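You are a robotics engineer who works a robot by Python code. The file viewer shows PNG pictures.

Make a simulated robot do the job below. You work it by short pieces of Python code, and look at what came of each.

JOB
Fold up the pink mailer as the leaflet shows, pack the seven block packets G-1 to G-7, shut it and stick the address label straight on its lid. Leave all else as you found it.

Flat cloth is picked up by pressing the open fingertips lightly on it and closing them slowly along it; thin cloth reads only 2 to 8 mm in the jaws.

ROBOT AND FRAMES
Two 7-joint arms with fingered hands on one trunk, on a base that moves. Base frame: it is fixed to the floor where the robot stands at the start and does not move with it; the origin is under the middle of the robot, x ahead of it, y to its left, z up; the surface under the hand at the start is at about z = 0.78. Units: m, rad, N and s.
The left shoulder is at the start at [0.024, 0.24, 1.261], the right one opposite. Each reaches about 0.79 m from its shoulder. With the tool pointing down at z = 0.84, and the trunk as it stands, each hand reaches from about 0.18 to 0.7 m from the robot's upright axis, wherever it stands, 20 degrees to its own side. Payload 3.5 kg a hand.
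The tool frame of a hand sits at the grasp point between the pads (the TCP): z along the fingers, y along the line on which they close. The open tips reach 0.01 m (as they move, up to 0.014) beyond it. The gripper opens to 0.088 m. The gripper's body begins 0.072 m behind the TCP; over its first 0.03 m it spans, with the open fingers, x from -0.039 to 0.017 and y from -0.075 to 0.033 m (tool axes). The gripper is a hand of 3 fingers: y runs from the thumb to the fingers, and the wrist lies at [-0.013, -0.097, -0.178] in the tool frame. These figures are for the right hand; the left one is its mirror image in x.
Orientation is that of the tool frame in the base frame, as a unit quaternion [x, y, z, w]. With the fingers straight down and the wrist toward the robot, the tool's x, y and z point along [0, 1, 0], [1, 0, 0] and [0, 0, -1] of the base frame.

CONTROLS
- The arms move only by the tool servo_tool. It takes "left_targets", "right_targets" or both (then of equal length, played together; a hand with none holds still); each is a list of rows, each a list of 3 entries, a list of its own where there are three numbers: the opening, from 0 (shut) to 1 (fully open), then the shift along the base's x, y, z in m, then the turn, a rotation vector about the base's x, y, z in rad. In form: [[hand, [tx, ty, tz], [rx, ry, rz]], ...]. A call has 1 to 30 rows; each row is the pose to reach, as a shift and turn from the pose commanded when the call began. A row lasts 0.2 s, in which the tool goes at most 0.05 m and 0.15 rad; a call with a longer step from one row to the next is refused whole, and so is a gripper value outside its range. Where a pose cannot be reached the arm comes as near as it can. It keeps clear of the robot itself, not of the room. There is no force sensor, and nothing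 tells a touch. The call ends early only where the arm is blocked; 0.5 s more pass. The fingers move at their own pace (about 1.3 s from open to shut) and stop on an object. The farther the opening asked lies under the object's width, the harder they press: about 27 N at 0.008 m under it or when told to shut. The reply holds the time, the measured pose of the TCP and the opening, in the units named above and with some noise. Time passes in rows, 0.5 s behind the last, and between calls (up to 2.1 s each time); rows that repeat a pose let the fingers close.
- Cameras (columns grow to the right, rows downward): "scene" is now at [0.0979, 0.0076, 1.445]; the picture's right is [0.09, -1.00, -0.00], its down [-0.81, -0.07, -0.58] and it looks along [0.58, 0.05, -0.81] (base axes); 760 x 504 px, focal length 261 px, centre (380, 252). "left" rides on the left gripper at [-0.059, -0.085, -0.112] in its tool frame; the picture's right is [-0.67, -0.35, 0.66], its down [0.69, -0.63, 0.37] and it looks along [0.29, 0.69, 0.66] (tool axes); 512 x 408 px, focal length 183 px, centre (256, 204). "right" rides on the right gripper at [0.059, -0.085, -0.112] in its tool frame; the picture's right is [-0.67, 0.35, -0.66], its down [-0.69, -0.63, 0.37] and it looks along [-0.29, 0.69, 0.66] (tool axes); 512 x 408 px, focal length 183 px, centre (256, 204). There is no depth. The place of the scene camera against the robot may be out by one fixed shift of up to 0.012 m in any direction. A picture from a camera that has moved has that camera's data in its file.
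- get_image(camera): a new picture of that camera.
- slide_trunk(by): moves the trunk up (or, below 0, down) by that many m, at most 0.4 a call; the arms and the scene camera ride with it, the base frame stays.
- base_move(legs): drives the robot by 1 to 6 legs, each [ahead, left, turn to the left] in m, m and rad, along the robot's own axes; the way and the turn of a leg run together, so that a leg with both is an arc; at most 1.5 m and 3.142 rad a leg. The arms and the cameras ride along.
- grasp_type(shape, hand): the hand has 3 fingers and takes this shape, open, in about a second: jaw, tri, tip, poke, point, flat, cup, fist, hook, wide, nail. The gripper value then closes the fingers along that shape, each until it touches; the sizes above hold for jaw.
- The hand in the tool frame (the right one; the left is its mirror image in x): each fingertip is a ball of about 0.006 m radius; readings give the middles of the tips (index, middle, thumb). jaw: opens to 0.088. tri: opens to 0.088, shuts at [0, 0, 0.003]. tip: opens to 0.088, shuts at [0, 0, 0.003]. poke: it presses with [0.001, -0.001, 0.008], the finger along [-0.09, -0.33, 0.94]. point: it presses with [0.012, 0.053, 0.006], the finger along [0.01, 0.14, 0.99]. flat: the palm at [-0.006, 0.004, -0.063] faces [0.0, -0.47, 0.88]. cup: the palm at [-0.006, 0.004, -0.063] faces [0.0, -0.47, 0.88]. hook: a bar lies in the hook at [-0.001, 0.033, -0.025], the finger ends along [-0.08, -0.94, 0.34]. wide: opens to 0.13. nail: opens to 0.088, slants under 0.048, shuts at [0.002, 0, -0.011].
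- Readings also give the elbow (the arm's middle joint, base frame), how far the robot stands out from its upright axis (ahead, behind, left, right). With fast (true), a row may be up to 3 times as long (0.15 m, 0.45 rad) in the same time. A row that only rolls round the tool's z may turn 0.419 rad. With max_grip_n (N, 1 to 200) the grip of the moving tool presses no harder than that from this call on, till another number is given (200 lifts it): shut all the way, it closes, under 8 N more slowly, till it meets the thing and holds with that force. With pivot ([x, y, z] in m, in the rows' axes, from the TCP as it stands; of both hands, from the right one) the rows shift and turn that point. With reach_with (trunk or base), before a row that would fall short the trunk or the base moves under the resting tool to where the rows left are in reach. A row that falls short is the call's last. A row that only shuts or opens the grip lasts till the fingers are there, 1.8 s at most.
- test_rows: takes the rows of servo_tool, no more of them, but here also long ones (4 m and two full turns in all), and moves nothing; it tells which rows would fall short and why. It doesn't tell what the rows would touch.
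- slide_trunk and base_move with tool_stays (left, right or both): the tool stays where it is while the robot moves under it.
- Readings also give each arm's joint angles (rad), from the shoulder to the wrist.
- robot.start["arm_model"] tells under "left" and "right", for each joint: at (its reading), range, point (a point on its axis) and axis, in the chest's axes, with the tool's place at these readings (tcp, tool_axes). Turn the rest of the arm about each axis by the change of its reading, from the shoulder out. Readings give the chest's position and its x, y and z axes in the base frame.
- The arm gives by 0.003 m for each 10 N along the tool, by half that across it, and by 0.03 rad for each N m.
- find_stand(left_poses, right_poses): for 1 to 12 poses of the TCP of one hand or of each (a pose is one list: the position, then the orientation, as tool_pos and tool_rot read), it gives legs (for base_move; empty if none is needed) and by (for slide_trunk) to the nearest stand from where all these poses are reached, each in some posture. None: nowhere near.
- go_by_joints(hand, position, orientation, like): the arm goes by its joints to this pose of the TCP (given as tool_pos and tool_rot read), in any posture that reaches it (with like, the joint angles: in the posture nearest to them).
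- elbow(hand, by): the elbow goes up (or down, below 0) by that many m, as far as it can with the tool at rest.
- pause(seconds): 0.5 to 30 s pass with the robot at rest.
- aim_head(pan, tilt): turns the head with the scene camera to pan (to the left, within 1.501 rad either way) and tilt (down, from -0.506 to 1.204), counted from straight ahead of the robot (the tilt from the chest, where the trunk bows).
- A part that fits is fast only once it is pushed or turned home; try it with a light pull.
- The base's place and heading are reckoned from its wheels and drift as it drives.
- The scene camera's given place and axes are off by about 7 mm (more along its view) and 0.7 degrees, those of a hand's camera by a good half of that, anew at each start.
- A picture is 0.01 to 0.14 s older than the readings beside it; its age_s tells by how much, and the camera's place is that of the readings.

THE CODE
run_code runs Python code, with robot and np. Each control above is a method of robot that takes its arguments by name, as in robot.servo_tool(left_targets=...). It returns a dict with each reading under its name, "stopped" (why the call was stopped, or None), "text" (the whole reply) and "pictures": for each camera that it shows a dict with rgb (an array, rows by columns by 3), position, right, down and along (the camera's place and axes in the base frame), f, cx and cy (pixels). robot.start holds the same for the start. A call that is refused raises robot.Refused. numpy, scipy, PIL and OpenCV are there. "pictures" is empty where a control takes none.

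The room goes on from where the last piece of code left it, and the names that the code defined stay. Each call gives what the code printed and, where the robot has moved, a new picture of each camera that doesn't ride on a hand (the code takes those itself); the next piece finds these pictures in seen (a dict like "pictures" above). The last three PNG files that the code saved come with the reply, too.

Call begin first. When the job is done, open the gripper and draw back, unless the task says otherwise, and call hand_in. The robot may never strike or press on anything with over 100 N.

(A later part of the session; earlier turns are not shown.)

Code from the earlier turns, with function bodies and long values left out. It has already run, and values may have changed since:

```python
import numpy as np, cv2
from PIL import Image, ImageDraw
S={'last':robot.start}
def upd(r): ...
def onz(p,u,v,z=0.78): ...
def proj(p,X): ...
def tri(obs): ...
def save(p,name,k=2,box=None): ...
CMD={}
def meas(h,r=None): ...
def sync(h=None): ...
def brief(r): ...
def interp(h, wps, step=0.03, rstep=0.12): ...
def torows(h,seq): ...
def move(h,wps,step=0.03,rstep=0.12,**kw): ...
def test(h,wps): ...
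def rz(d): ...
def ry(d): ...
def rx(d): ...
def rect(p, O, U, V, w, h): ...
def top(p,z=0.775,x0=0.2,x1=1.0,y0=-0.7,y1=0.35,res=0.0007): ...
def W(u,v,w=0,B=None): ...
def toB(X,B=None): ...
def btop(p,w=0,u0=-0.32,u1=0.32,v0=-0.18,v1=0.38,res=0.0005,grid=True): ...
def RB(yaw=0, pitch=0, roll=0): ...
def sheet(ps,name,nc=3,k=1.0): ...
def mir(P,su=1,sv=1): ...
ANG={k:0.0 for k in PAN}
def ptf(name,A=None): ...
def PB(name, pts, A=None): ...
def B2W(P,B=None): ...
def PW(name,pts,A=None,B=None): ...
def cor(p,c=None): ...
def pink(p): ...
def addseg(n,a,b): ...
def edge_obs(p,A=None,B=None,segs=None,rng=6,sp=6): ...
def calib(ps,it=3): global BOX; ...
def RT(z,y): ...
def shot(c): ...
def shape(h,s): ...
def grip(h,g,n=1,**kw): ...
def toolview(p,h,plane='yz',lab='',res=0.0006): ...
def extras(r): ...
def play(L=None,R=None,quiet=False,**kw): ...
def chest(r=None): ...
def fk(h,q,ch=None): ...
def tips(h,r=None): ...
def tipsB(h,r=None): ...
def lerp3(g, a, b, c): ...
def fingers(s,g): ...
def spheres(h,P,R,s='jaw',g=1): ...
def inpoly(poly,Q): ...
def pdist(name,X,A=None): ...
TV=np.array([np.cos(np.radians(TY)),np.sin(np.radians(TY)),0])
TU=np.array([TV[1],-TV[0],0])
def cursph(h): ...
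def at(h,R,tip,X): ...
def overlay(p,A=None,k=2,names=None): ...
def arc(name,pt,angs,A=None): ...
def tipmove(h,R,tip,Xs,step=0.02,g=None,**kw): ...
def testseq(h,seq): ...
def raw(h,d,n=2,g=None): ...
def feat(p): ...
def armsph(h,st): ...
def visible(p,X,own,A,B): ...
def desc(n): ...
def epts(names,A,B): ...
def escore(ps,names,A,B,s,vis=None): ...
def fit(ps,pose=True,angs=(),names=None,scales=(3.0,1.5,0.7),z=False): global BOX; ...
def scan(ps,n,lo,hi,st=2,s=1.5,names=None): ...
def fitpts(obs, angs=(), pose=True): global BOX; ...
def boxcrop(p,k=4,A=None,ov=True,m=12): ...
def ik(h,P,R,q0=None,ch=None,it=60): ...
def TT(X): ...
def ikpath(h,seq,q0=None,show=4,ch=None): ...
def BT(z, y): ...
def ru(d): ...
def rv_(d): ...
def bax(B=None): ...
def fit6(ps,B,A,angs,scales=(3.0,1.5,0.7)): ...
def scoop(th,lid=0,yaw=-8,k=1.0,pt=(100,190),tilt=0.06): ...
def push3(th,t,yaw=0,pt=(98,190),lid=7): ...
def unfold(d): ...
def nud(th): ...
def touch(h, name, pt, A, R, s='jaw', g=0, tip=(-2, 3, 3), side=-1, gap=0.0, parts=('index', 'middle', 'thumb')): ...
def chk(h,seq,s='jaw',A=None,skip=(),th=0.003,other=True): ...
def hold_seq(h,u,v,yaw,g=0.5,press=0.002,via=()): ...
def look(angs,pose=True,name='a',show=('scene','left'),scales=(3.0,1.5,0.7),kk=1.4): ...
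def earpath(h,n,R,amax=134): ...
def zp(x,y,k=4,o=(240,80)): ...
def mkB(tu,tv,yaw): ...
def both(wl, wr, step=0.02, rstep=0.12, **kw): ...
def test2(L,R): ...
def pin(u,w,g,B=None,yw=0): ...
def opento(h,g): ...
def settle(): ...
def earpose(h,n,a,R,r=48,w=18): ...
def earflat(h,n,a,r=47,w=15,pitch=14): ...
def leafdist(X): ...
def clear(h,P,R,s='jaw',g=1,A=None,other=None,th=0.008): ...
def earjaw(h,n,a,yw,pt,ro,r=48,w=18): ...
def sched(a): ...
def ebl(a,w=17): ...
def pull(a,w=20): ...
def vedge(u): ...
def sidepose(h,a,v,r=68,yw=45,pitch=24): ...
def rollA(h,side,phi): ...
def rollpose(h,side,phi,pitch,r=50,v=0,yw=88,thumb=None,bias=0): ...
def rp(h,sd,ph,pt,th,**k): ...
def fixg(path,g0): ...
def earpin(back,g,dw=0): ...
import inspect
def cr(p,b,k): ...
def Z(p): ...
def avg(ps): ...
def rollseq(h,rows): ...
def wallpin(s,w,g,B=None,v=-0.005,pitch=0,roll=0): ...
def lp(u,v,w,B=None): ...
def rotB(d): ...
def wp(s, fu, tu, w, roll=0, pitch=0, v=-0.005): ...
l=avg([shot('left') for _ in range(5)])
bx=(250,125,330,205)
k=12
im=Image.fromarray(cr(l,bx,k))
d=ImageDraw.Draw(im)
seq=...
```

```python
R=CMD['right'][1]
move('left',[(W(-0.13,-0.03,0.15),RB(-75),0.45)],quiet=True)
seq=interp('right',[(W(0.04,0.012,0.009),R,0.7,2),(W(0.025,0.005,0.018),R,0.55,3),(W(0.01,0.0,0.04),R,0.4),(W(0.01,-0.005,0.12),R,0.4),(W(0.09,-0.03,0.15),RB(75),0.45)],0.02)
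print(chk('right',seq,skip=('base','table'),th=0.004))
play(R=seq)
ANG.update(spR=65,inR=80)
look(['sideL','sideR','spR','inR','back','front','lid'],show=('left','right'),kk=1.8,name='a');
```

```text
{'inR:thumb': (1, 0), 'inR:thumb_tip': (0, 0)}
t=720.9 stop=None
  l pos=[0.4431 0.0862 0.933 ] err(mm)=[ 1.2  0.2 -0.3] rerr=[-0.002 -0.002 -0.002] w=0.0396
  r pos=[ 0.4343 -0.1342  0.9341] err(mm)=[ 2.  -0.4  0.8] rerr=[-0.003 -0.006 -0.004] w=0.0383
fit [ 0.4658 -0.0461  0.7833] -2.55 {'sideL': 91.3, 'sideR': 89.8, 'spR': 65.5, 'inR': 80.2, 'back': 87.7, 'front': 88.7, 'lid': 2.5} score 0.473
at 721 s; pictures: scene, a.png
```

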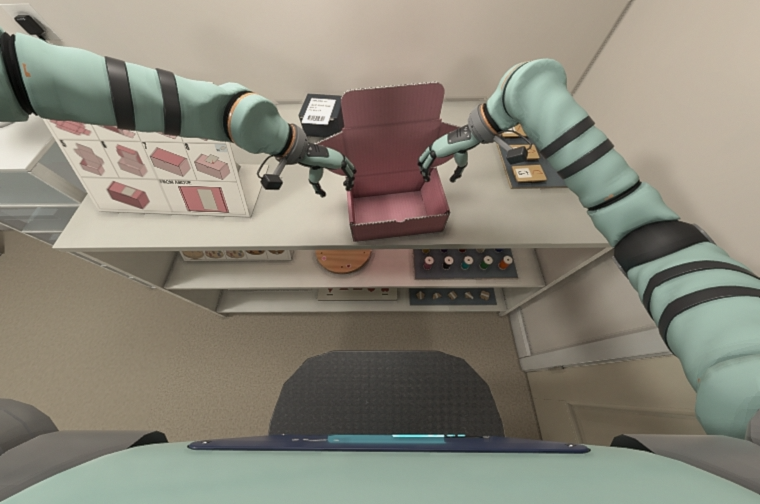

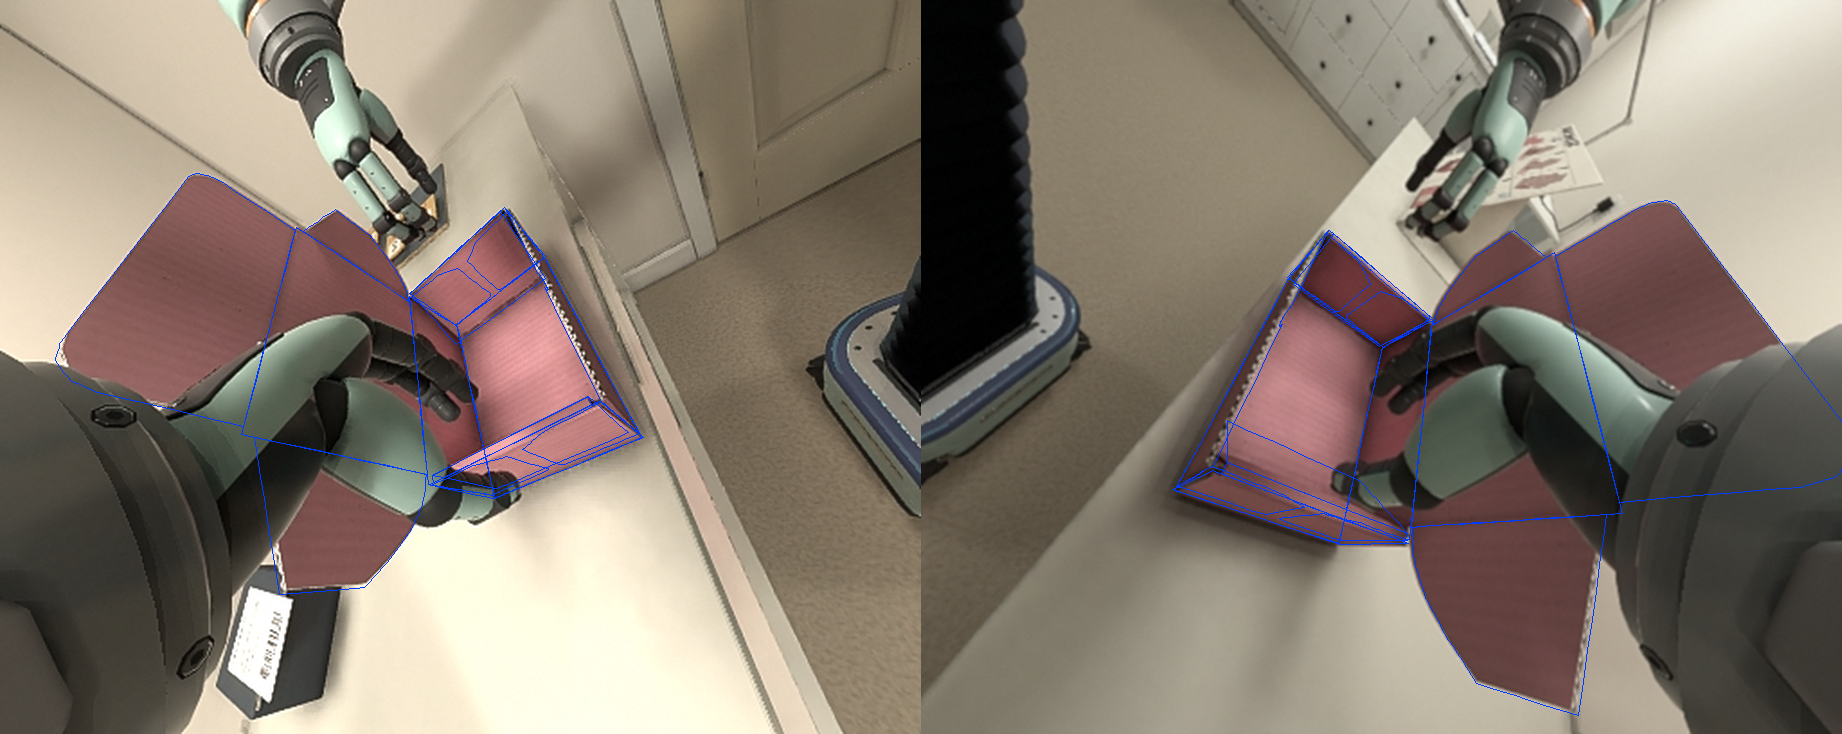

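```python
l=S['ps']['left']; q=S['ps']['right']
bx=(210,100,330,200); k=8
im=Image.fromarray(cr(l,bx,k)); d=ImageDraw.Draw(im)
for ph,col in ((146,(0,255,0)),(157,(0,0,255)),(168,(255,255,0))):
    A=dict(ANG,sideR=89,spR=70,inR=ph-70)
    X=PW('inR',[(283.5,-63.5,-1.8),(283.5,63.5,-1.8)],A); uv=(proj(l,X)-bx[:2])*k; d.line([tuple(x) for x in uv],fill=col)
sheet([cr(l,bx,k),np.array(im)],'a',2)
```

```text
at 721 s; pictures: a.png
```

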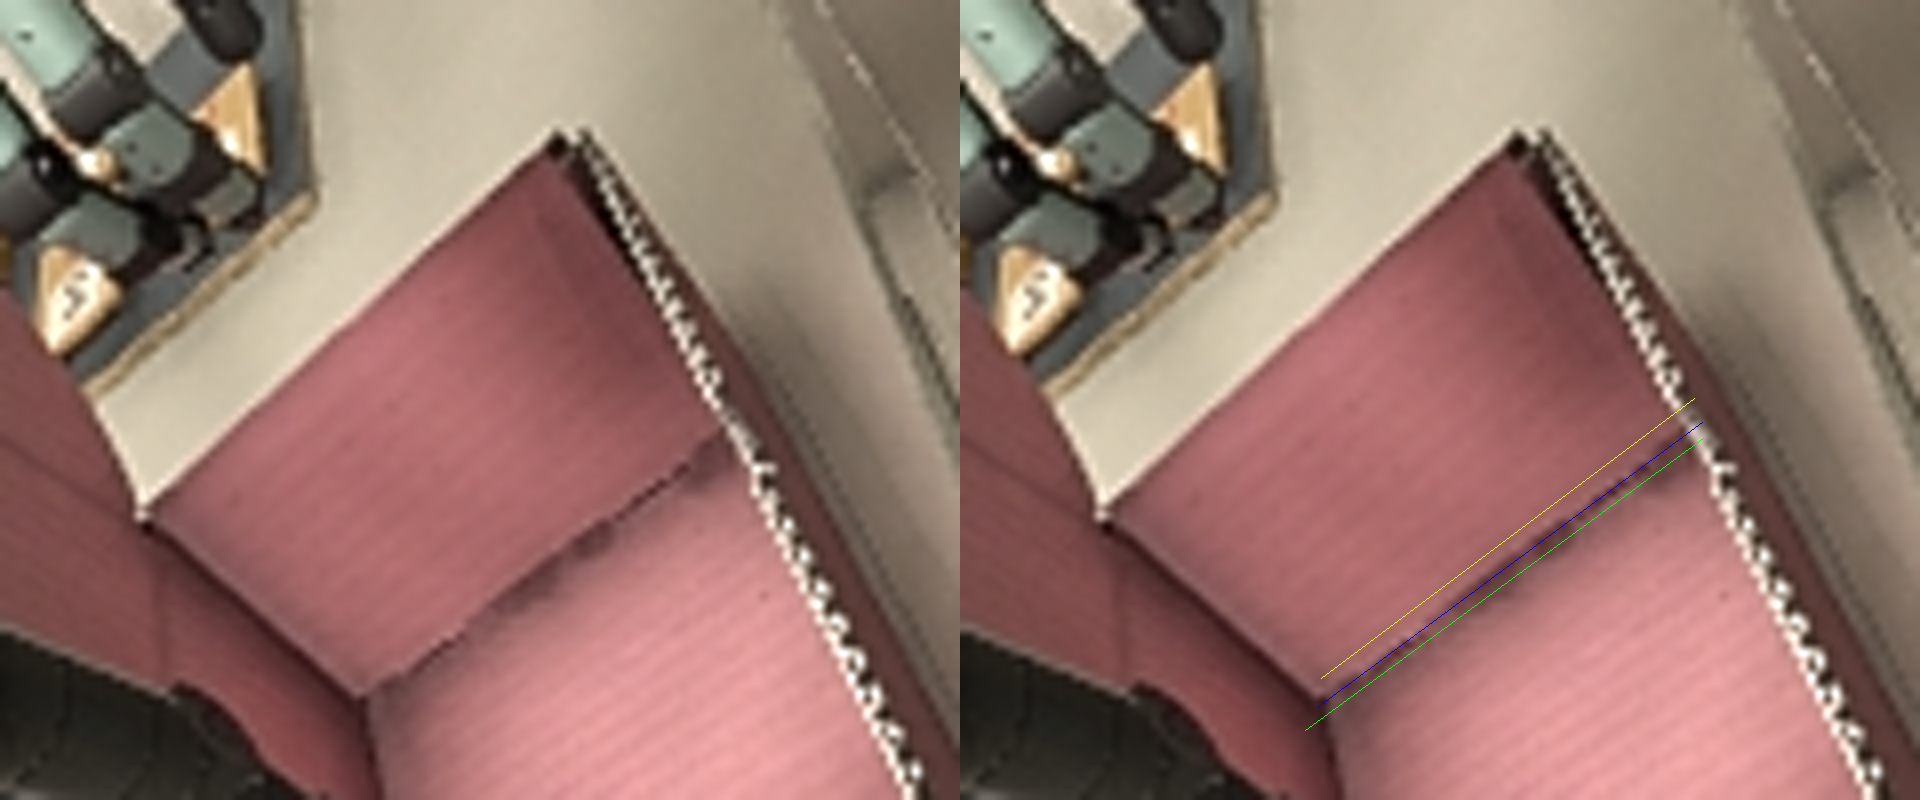

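```python
ANG.update(sideL=90,sideR=89.5,spR=75,inR=85,back=88.5,lid=1.5)
seq=hold_seq('left',-0.028,0.012,-58,g=0.6,press=0.001)
print(chk('left',seq,skip=('base','table'),th=0.012,other=False), testseq('left',seq))
x0=wp(1,76,146,118,roll=-15,v=-0.02); x1=wp(1,76,146,60,roll=-28,v=-0.004); x2=wp(1,76,146,32,roll=-33,v=0.004)
seqR=interp('right',[x0,x1,x2],0.02)
print(chk('right',seqR,th=0.004,other=False), testseq('right',seqR))
P,R,g=seq[-1]; o=spheres('left',P,R,'jaw',g); print(clear('right',*x2[:2],'jaw',x2[2],ANG,o,0.02))
```

```text
test left : every row is in reach
{'spL:flange': (12, 14)} True
test right : every row is in reach
{'spR:palm': (4, 8), 'inR:index_tip': (4, 8), 'inR:palm': (4, 8)} True
{'eFR:palm': 12, 'eFR:thumb': 11, 'sideR:palm': 9, 'sideR:thumb': 6, 'spR:palm': 4, 'spR:thumb': 6, 'inR:index': 11, 'inR:index_tip': 4, 'inR:middle_tip': 6, 'inR:palm': 4, 'inR:thumb': 12}
at 721 s; pictures: scene
```

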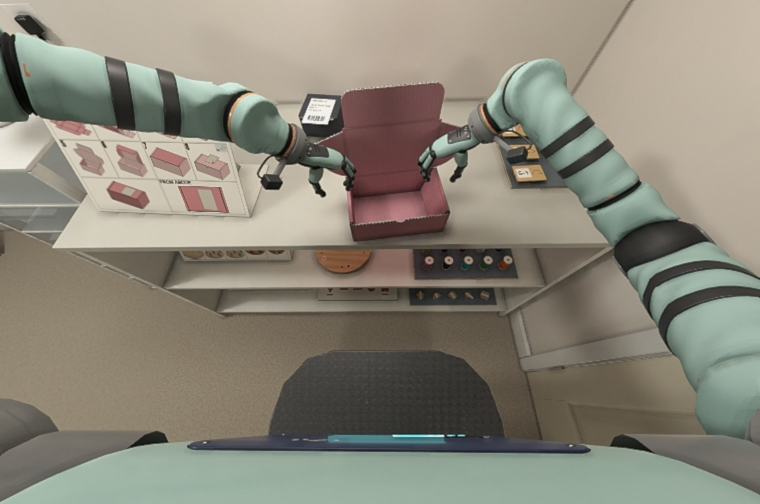

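```python
play(L=seq,quiet=True); play(R=seqR,quiet=True)
out=[(shot('left'),shot('right'))]
for w in (25,21,17):
    x=wp(1,76,146,w,roll=-33,v=0.004)
    r=move('right',[x+(2,)],quiet=True)
    e=toB(np.array(r['right_tool_pos']))-toB(x[0]); print(w,(e*1000).round(1),tipsB('right').ravel())
    out.append((shot('left'),shot('right')))
    if e[2]>0.0055: break
sheet([cr(p[0],(180,20,340,200),3) for p in out[-4:]],'a',4)
sheet([cr(p[1],(240,110,370,230),3.7) for p in out[-4:]],'b',4)
```

```text
25 [0.7 0.7 2.7] [ 77.6   3.2  22.1  76.8  14.9  29.6 147.8   3.8  26.2]
21 [-0.5  1.4  3.9] [ 76.3   4.   19.4  75.6  15.7  26.8 146.6   4.5  23.3]
17 [-1.8  1.   7.1] [ 75.    3.7  18.7  74.4  15.4  26.  145.3   4.   22.4]
at 730 s; pictures: scene, a.png, b.png
```

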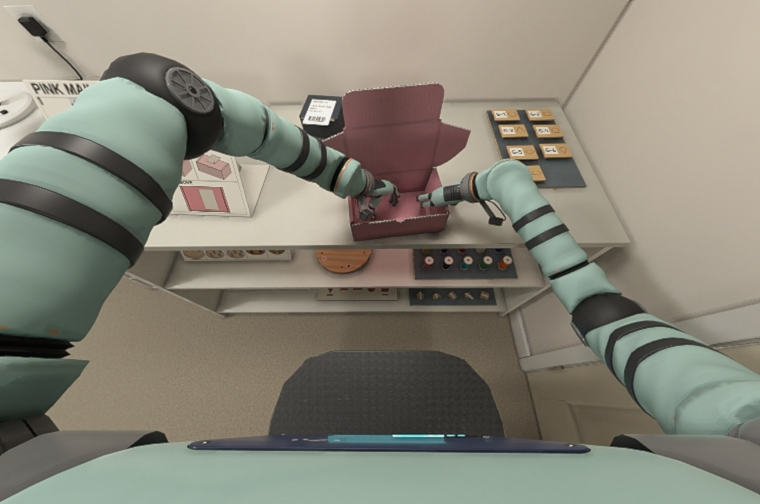

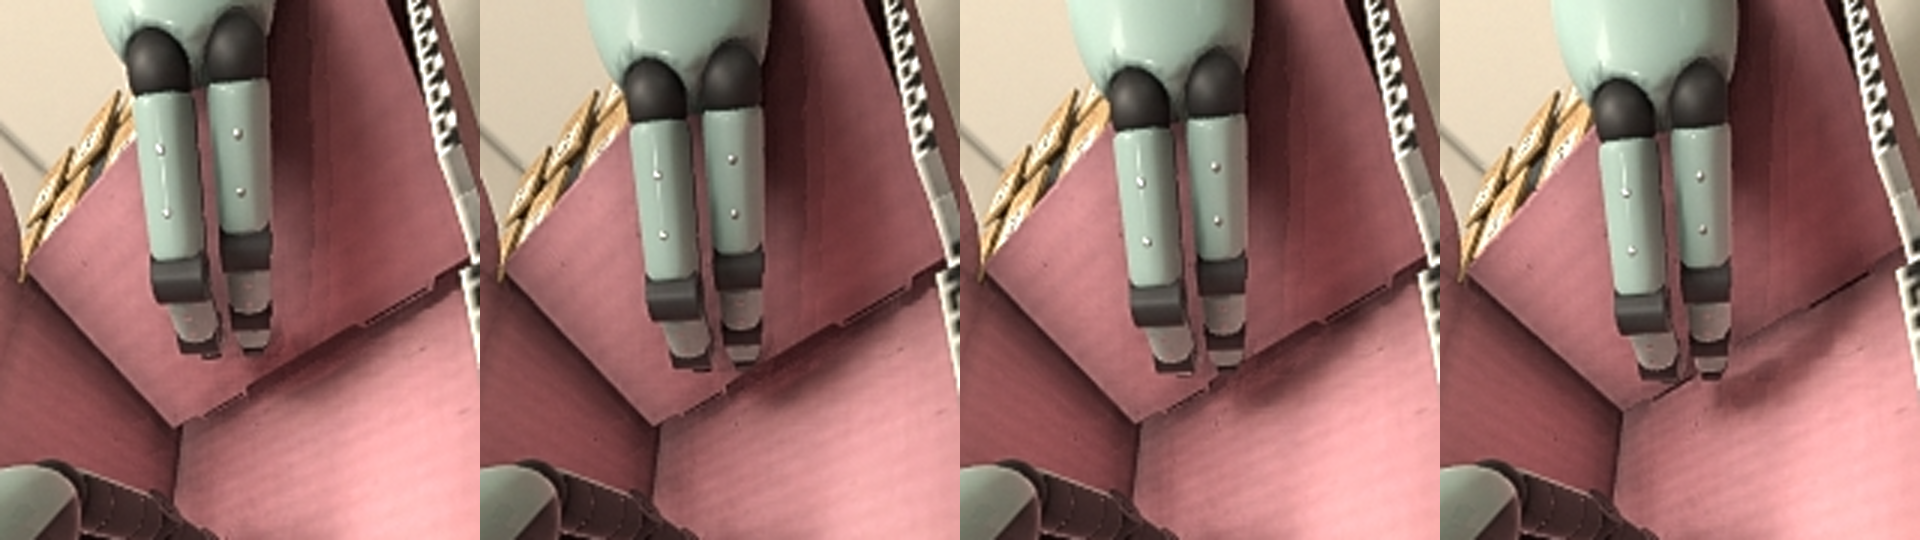

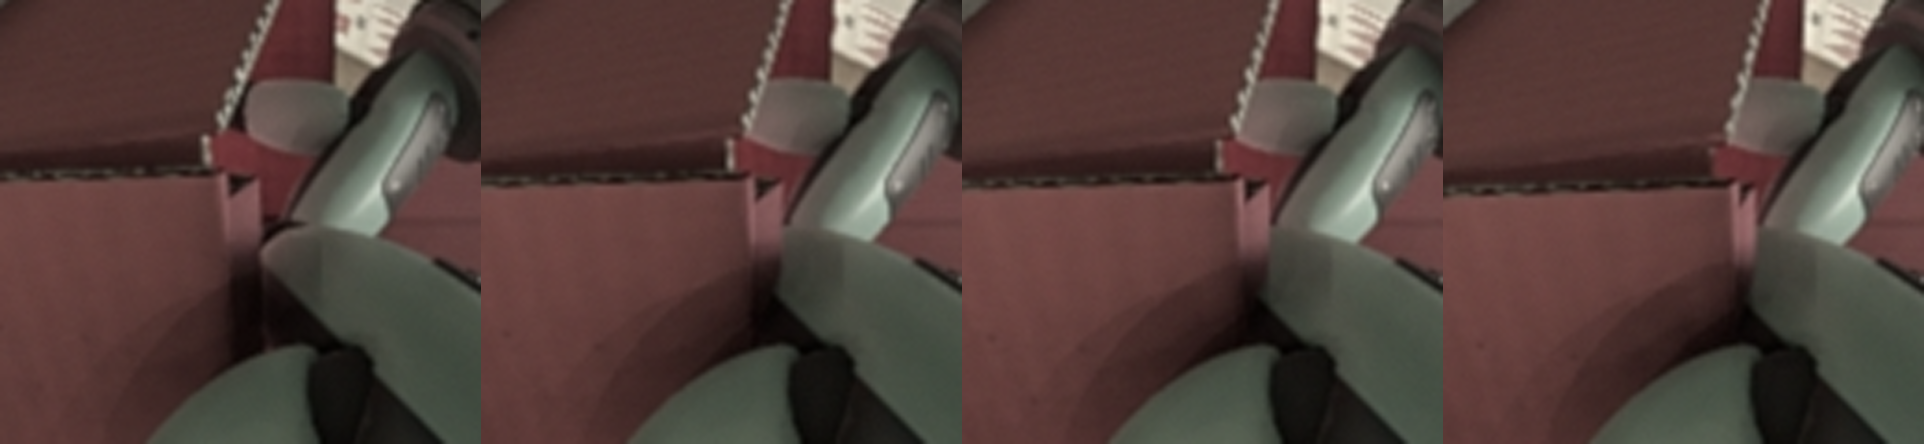

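```python
out=[]
for fu,tu,w,n in ((82,134,30,2),(90,124,30,3),(96,122.5,31,3),(100,121.5,31,3)):
    x=wp(1,fu,tu,w,roll=-33,v=0.004)
    r=move('right',[x+(n,)],quiet=True,max_grip_n=14)
    e=toB(np.array(r['right_tool_pos']))-toB(x[0]); print(fu,round(x[2]*0.088,4),r['right_grip_width'],(e*1000).round(1),tipsB('right').ravel())
    out.append((shot('left'),shot('right')))
sheet([cr(p[0],(180,20,340,200),3) for p in out[-4:]],'a',4)
sheet([cr(p[1],(240,110,370,230),3.7) for p in out[-4:]],'b',4)
```

```text
82 0.0394 0.0407 [1.  0.3 2.1] [ 81.9   3.4  25.8  81.6  13.8  34.4 135.5   5.7  29.5]
90 0.0212 0.0207 [-1.   2.   2.4] [ 88.8   5.2  26.6  90.2  16.1  35.  123.6   6.9  30. ]
96 0.0137 0.013 [0.8 1.2 2. ] [ 99.4   3.3  28.4  99.4  15.3  35.3 121.3   5.5  31.3]
100 0.0086 0.0093 [0.9 1.4 1.8] [102.3   3.2  27.3 100.8  14.1  36.6 121.6   5.6  31.3]
at 736 s; pictures: scene, a.png, b.png
```

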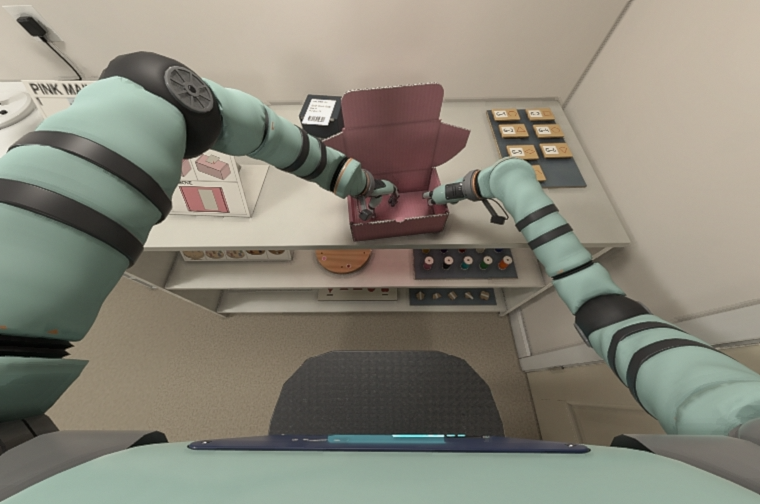

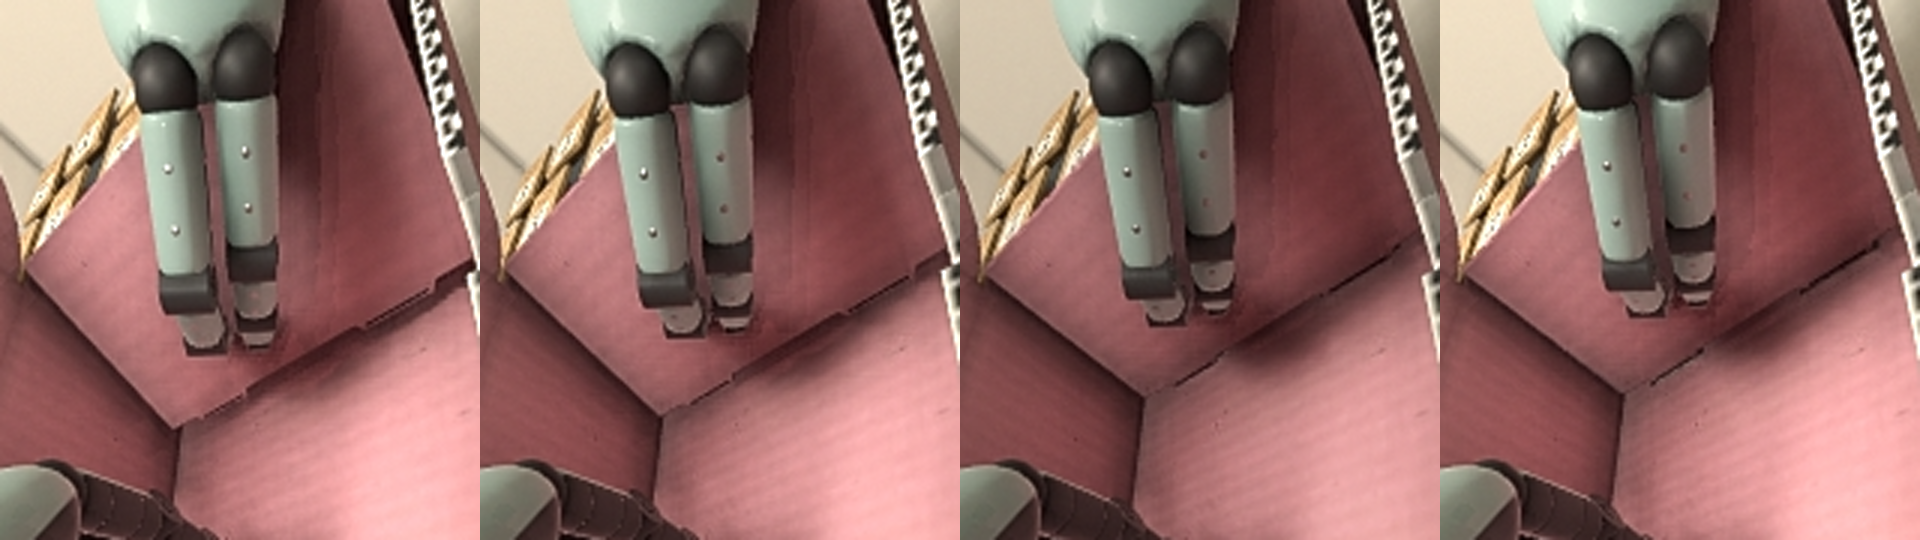

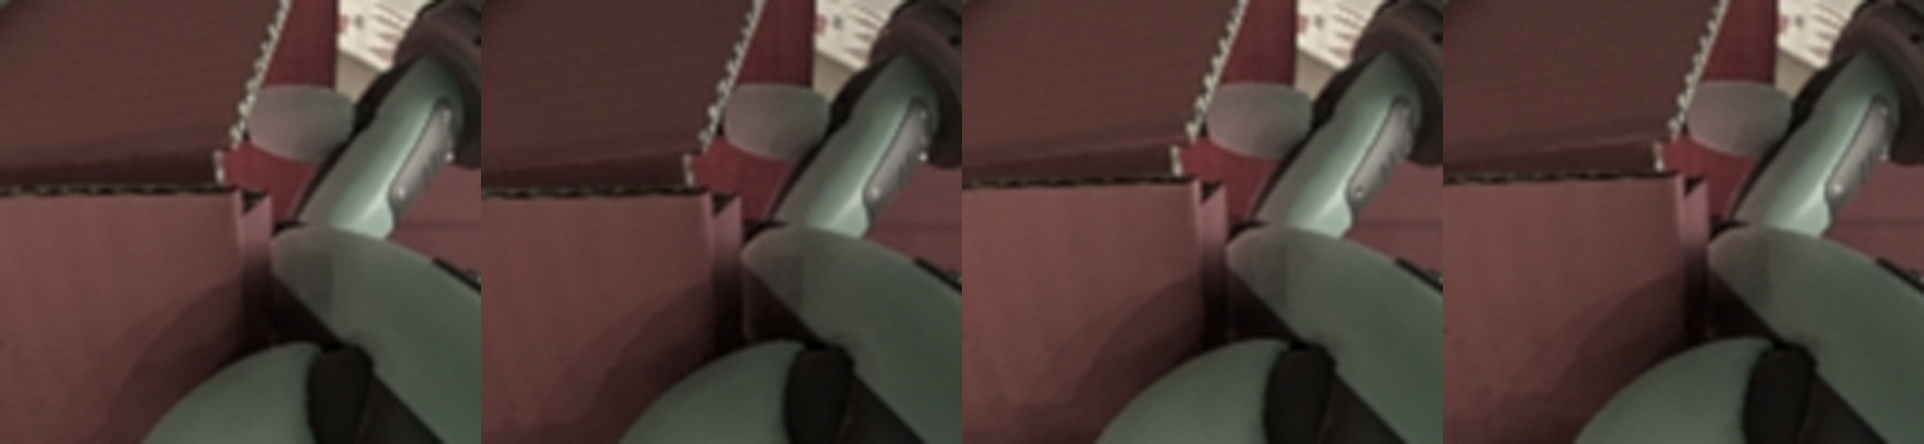

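```python
out=[]
for fu,tu,w,n in ((98,123,24,2),(98,123,17,2),(98,123,12,3),(86,135,12,3),(86,135,32,4)):
    x=wp(1,fu,tu,w,roll=-33,v=0.004)
    r=move('right',[x+(n,)],quiet=True,max_grip_n=14)
    e=toB(np.array(r['right_tool_pos']))-toB(x[0]); print(fu,w,round(x[2]*0.088,4),r['right_grip_width'],(e*1000).round(1),tipsB('right').ravel())
    out.append((shot('left'),shot('right')))
sheet([cr(p[0],(230,60,350,180),4) for p in out[-4:]],'a',4)
sheet([cr(p[1],(275,135,335,195),8) for p in out[-4:]],'b',4)
```

```text
98 24 0.0121 0.0123 [1.7 1.2 3.1] [102.2   2.4  22.  101.3  13.9  30.8 123.2   5.3  24.9]
98 17 0.0121 0.013 [-1.4  0.4  8.1] [ 99.1   1.7  20.   99.5  14.4  28.7 121.    5.1  23.9]
98 12 0.0121 0.0104 [ 0.2  0.1 11.1] [100.7   1.3  18.  101.2  14.2  26.6 124.1   4.7  20.4]
86 12 0.0364 0.0366 [-0.1  0.2 10.7] [ 86.1   2.6  18.2  86.2  14.9  24.6 135.5   4.7  20.5]
86 32 0.0364 0.0366 [ 2.3 -0.5  2.1] [ 88.5   1.9  29.6  88.4  14.   36.3 137.8   4.2  31.9]
at 741 s; pictures: scene, a.png, b.png
```

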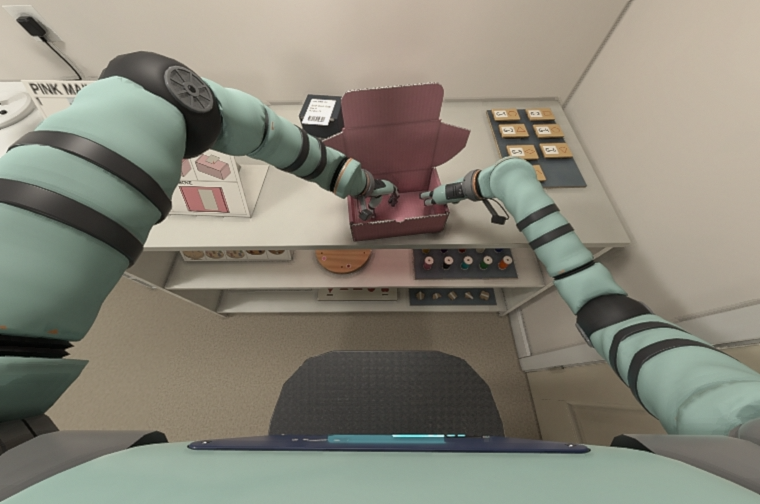

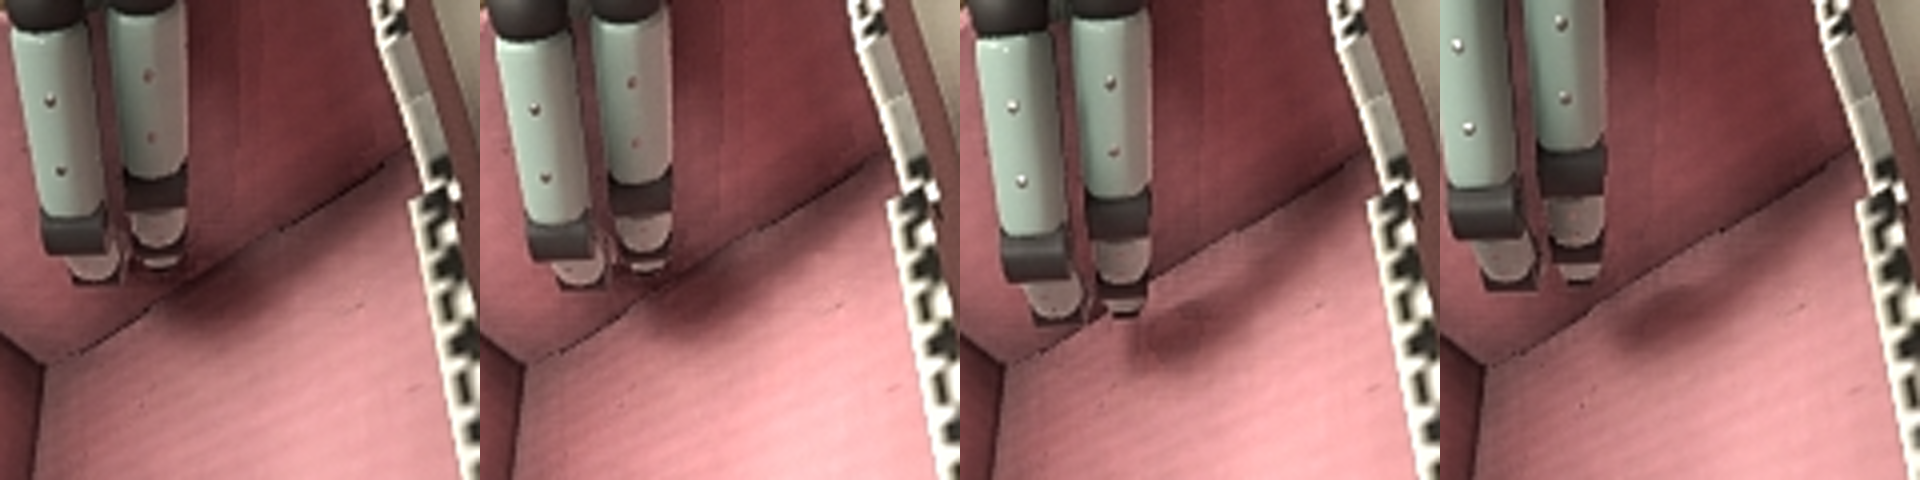

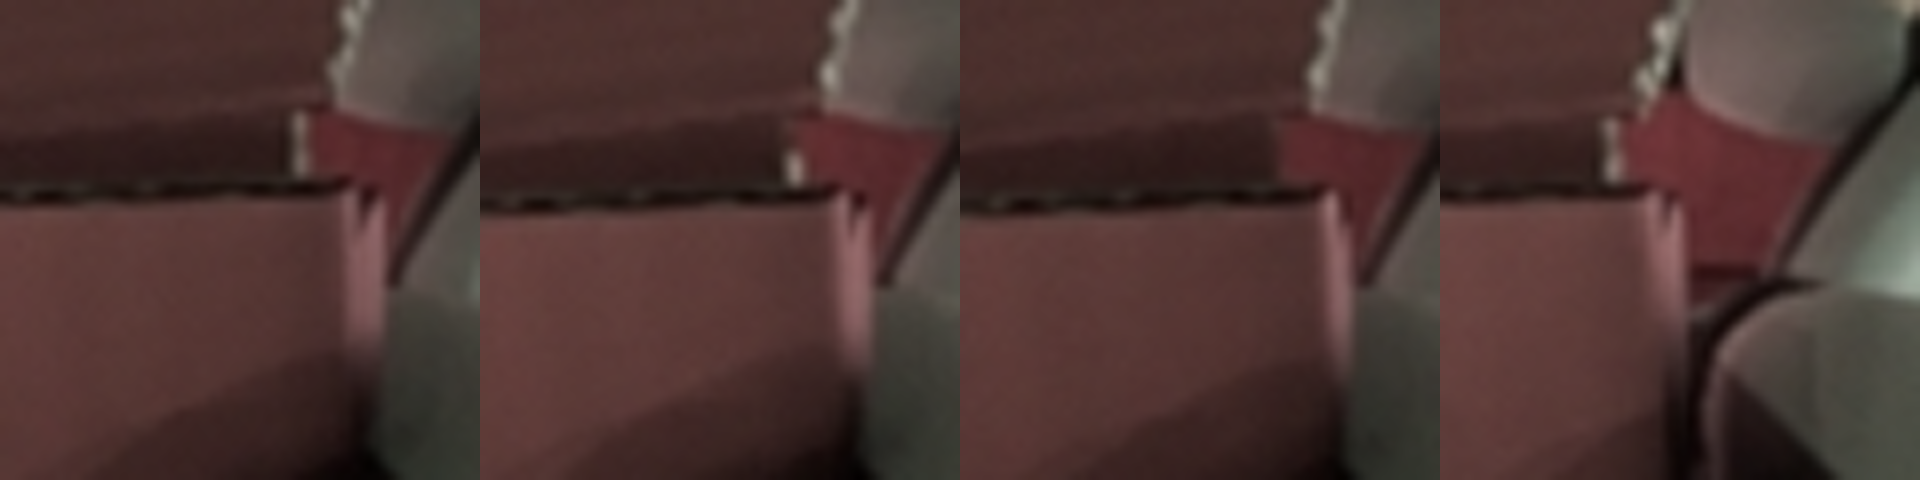

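```python
ANG.update(sideR=90,spR=90,inR=90)
move('right',[wp(1,84,138,60,roll=-28,v=-0.004),wp(1,84,138,118,roll=-15,v=-0.02),(W(0.12,-0.04,0.16),RB(70),0.45)],quiet=True)
Rl=CMD['left'][1]
move('left',[(W(-0.028,0.012,0.013),Rl,0.6,2),(W(-0.028,0.005,0.125),Rl,0.55)],quiet=True)
look(['sideL','sideR','back','front'],name=None)
seq=interp('left',[wp(-1,84,138,122,roll=15,v=-0.02),wp(-1,84,138,60,roll=28,v=-0.004),wp(-1,84,138,32,roll=33,v=0.004)],0.02)
print(chk('left',seq,th=0.003), testseq('left',seq)); print(S['last']['left_joints'] if 'left_joints' in S['last'] else list(S['last']))
```

```text
fit [ 0.4672 -0.0458  0.7833] -2.41 {'sideL': 90.4, 'sideR': 90.4, 'back': 88.8, 'front': 87.7} score 0.482
test left : every row is in reach
{} True
['stopped', 'text', 'time_s', 'left_tool_pos', 'left_tool_rot', 'left_grip_width', 'left_shape', 'left_fingertips', 'left_joint angles', 'left_elbow', 'right_tool_pos', 'right_tool_rot', 'right_grip_width', 'right_shape', 'right_fingertips', 'right_joint angles', 'right_elbow', "left joints allow a turn about the tool's z of", 'trunk travel left (down, up)', 'robot x, y, heading', 'stands out', 'chest position', 'chest axes', 'head pan, tilt', 'pictures']
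at 745 s; pictures: scene
```

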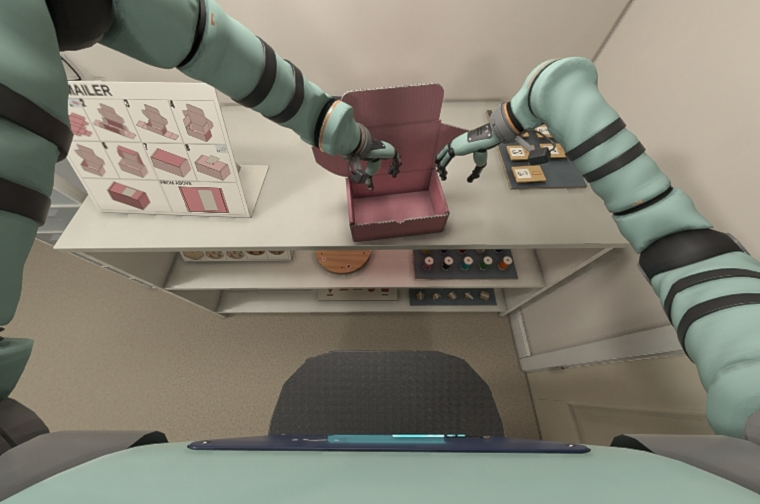

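```python
print(S['last']['left_joint angles'],TT(np.array(S['last']['left_elbow'])),TT(np.array(S['last']['right_elbow'])))
r=upd(robot.elbow(hand='left',by=-0.25)); print(r['left_joint angles'],TT(np.array(r['left_elbow']))); sync('left')
seq=interp('left',[wp(-1,84,138,122,roll=15,v=-0.02),wp(-1,84,138,60,roll=28,v=-0.004),wp(-1,84,138,32,roll=33,v=0.004)],0.02)
print(chk('left',seq,th=0.003), testseq('left',seq))
```

```text
[2.058, 0.461, -2.382, 1.534, -0.564, 0.007, 2.896] [-0.284  0.275  1.302] [0.332 0.203 1.041]
[2.058, 0.461, -2.382, 1.534, -0.564, 0.007, 2.894] [-0.283  0.276  1.302]
test left : every row is in reach
{} True
at 746 s; pictures: scene
```

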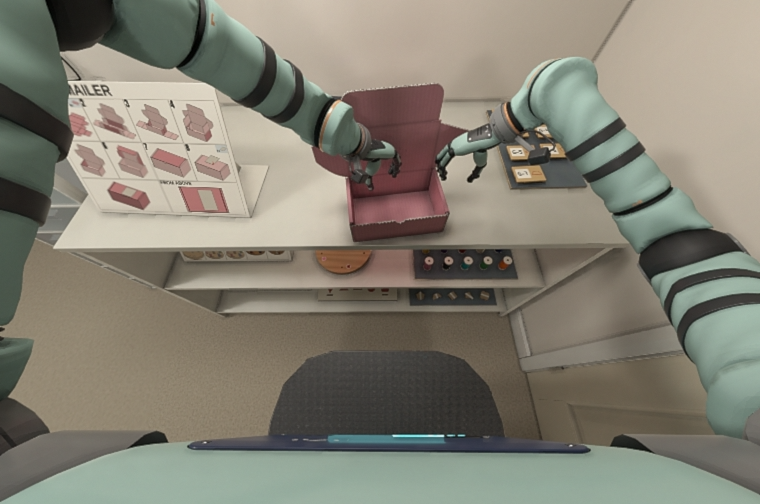

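```python
Pn=TU*(-0.2)+TV*0.30+[0,0,1.0]
seq=interp('left',[(W(-0.06,-0.04,0.17),RB(-65),0.5),(Pn,RB(-65),0.5)],0.025)
print(chk('left',seq,th=0.01), testseq('left',seq))
r=play(L=seq)
print(r['left_joint angles'],TT(np.array(r['left_elbow'])))
r=upd(robot.elbow(hand='left',by=-0.25)); print(r['left_joint angles'],TT(np.array(r['left_elbow']))); print(r['text'][:300]); sync('left')
```

```text
test left : every row is in reach
{} True
t=748.2 stop=None
  l pos=[0.3292 0.1436 0.9991] err(mm)=[-1.2 -0.7 -0.9] rerr=[-0.002 -0.002  0.004] w=0.0436
  r pos=[ 0.4221 -0.1653  0.9428] err(mm)=[ 1.6 -1.1 -0.5] rerr=[-0.006  0.001  0.001] w=0.0397
[2.424, 1.147, -2.566, 2.389, 0.648, -0.169, 1.388] [-0.453  0.161  1.395]
[0.993, 1.3, -0.836, 2.393, 1.646, -1.19, 0.663] [-0.554  0.147  1.162]
time_s: 750.5
left_tool_pos: [0.3287, 0.1446, 0.9999]
left_tool_rot: [0.981, 0.196, -0.002, -0.001]
left_grip_width: 0.0436
left_shape: jaw
left_fingertips: [[-0.0043, 0.0285, 0.0028], [0.0093, 0.0274, 0.0028], [0.0002, -0.0276, 0.002]]
left_joint angles: [0.993, 1.3, -0.836, 2.393, 1.646, -1.19, 0.
at 750 s; pictures: scene
```

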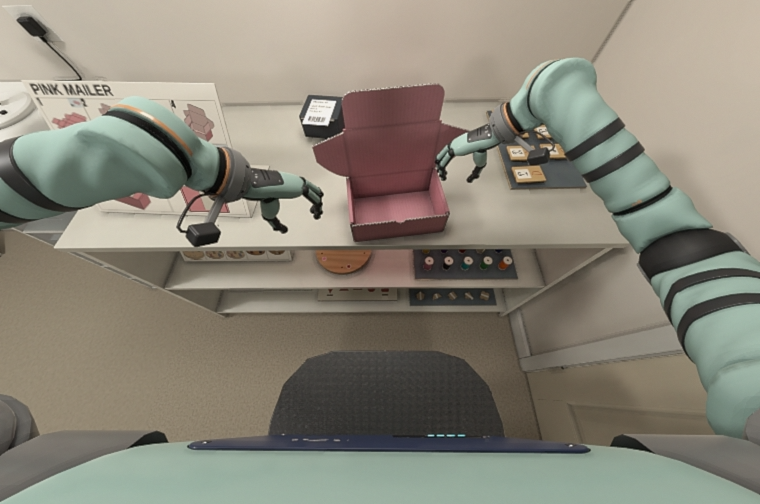

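```python
seq=interp('left',[wp(-1,84,138,135,roll=15,v=-0.04),wp(-1,84,138,60,roll=28,v=-0.004),wp(-1,84,138,32,roll=33,v=0.004)],0.02)
print(chk('left',seq,th=0.003), testseq('left',seq))
r=play(L=seq,quiet=True); print(r['left_joint angles'])
move('right',[(W(0.10,-0.03,0.13),RB(80),0.45)],quiet=True)
out=[(shot('right'),shot('left'))]
for fu,tu,w,n in ((86,135,23,2),(86,135,17,2),(86,135,12,3),(86,135,32,4)):
    x=wp(-1,fu,tu,w,roll=33,v=0.004)
    r=move('left',[x+(n,)],quiet=True)
    e=toB(np.array(r['left_tool_pos']))-toB(x[0]); print(fu,w,r['left_grip_width'],(e*1000).round(1),tipsB('left').ravel())
    out.append((shot('right'),shot('left')))
sheet([cr(p[0],(190,100,310,220),3.2) for p in out],'a',5)
sheet([cr(p[1],(172,135,242,205),5.4) for p in out],'b',5)
```

```text
test left : every row is in reach
{} True
[0.777, 0.714, -0.97, 1.693, 0.915, -0.806, -0.281]
86 23 0.0374 [ 1.5 -0.1  2.5] [ -85.1    2.8   20.9  -84.7   14.6   27.4 -132.5    4.1   23.4]
86 17 0.0371 [ 3.1 -0.5  6.2] [ -83.5    2.4   18.6  -83.8   13.3   25.4 -132.1    4.4   21.8]
86 12 0.0371 [4.7 0.  7.9] [ -81.9    2.9   15.3  -82.2   13.8   22.  -130.5    4.9   18.5]
86 32 0.0371 [ 1.9  1.5 -0.4] [ -84.7    4.5   27.   -84.9   15.2   34.  -133.3    6.5   30.2]
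at 760 s; pictures: scene, a.png, b.png
```

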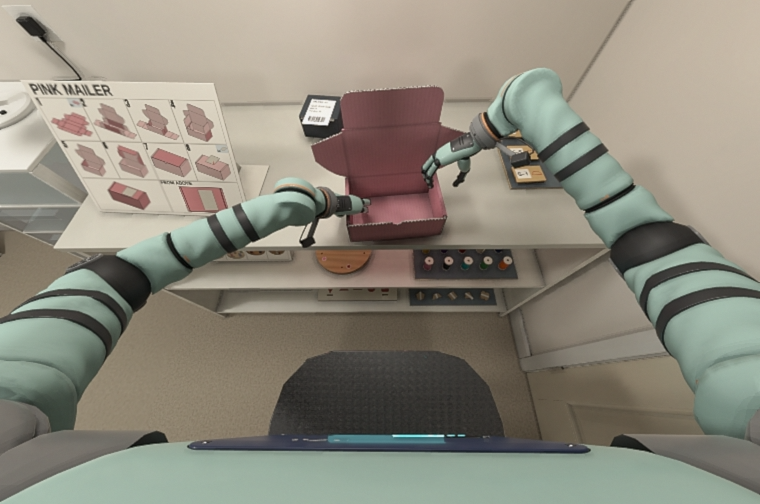

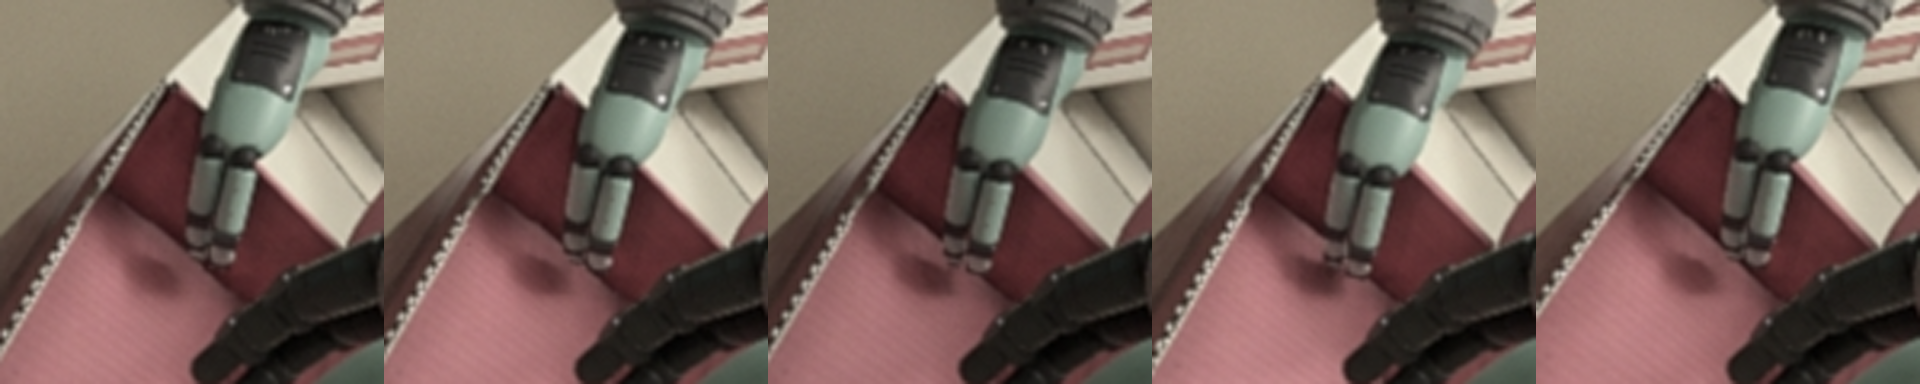

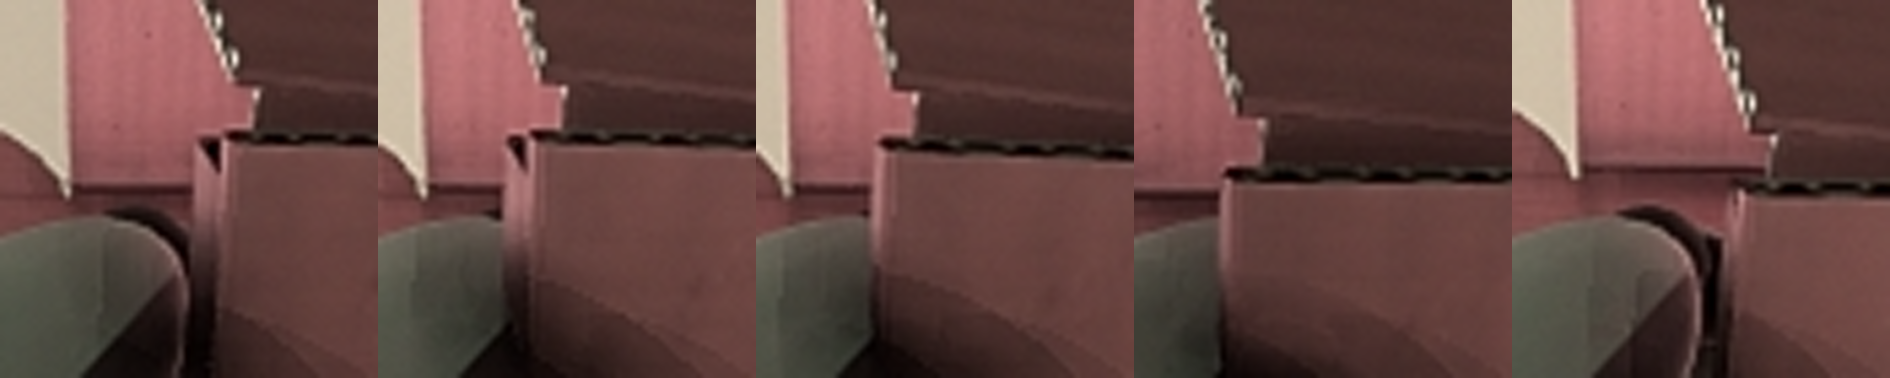

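```python
move('left',[wp(-1,84,138,60,roll=28,v=-0.004),wp(-1,84,138,135,roll=15,v=-0.04),(W(-0.16,-0.08,0.17),RB(-60),0.5)],quiet=True)
look(['sideL','sideR','back','front','lid'],show=('left','right'),kk=1.8,name='b')
print(S['last']['text'])
def TP(tu,tv,z): return TU*tu+TV*tv+np.array([0,0,z])
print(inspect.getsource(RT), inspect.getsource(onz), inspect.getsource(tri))
```

```text
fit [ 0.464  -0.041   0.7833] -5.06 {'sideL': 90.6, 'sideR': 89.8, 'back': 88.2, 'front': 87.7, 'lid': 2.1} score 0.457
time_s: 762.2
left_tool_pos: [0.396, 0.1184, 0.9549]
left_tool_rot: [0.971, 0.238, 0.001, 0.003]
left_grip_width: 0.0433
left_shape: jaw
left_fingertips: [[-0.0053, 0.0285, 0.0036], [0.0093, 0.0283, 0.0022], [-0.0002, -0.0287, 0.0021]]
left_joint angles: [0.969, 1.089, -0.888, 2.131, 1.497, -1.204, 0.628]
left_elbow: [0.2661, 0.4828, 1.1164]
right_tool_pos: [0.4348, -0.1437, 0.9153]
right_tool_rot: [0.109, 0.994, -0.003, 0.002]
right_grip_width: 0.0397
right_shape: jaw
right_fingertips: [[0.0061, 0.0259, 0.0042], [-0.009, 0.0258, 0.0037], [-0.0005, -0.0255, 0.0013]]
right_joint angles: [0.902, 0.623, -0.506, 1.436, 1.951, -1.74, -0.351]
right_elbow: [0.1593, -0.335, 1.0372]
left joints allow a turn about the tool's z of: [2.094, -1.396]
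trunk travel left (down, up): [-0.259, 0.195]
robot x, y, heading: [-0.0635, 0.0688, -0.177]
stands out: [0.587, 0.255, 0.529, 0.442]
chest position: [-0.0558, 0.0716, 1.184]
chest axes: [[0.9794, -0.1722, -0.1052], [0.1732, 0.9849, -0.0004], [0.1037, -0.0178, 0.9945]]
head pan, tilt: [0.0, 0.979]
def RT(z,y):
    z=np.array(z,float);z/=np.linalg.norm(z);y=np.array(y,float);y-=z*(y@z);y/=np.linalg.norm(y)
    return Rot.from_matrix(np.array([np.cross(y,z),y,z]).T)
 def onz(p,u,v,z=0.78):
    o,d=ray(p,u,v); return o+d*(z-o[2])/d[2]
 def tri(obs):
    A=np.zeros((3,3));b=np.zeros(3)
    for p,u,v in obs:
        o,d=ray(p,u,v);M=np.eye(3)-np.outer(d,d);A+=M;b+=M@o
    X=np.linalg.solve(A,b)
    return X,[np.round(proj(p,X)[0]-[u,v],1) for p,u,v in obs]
at 762 s; pictures: scene, b.png
```

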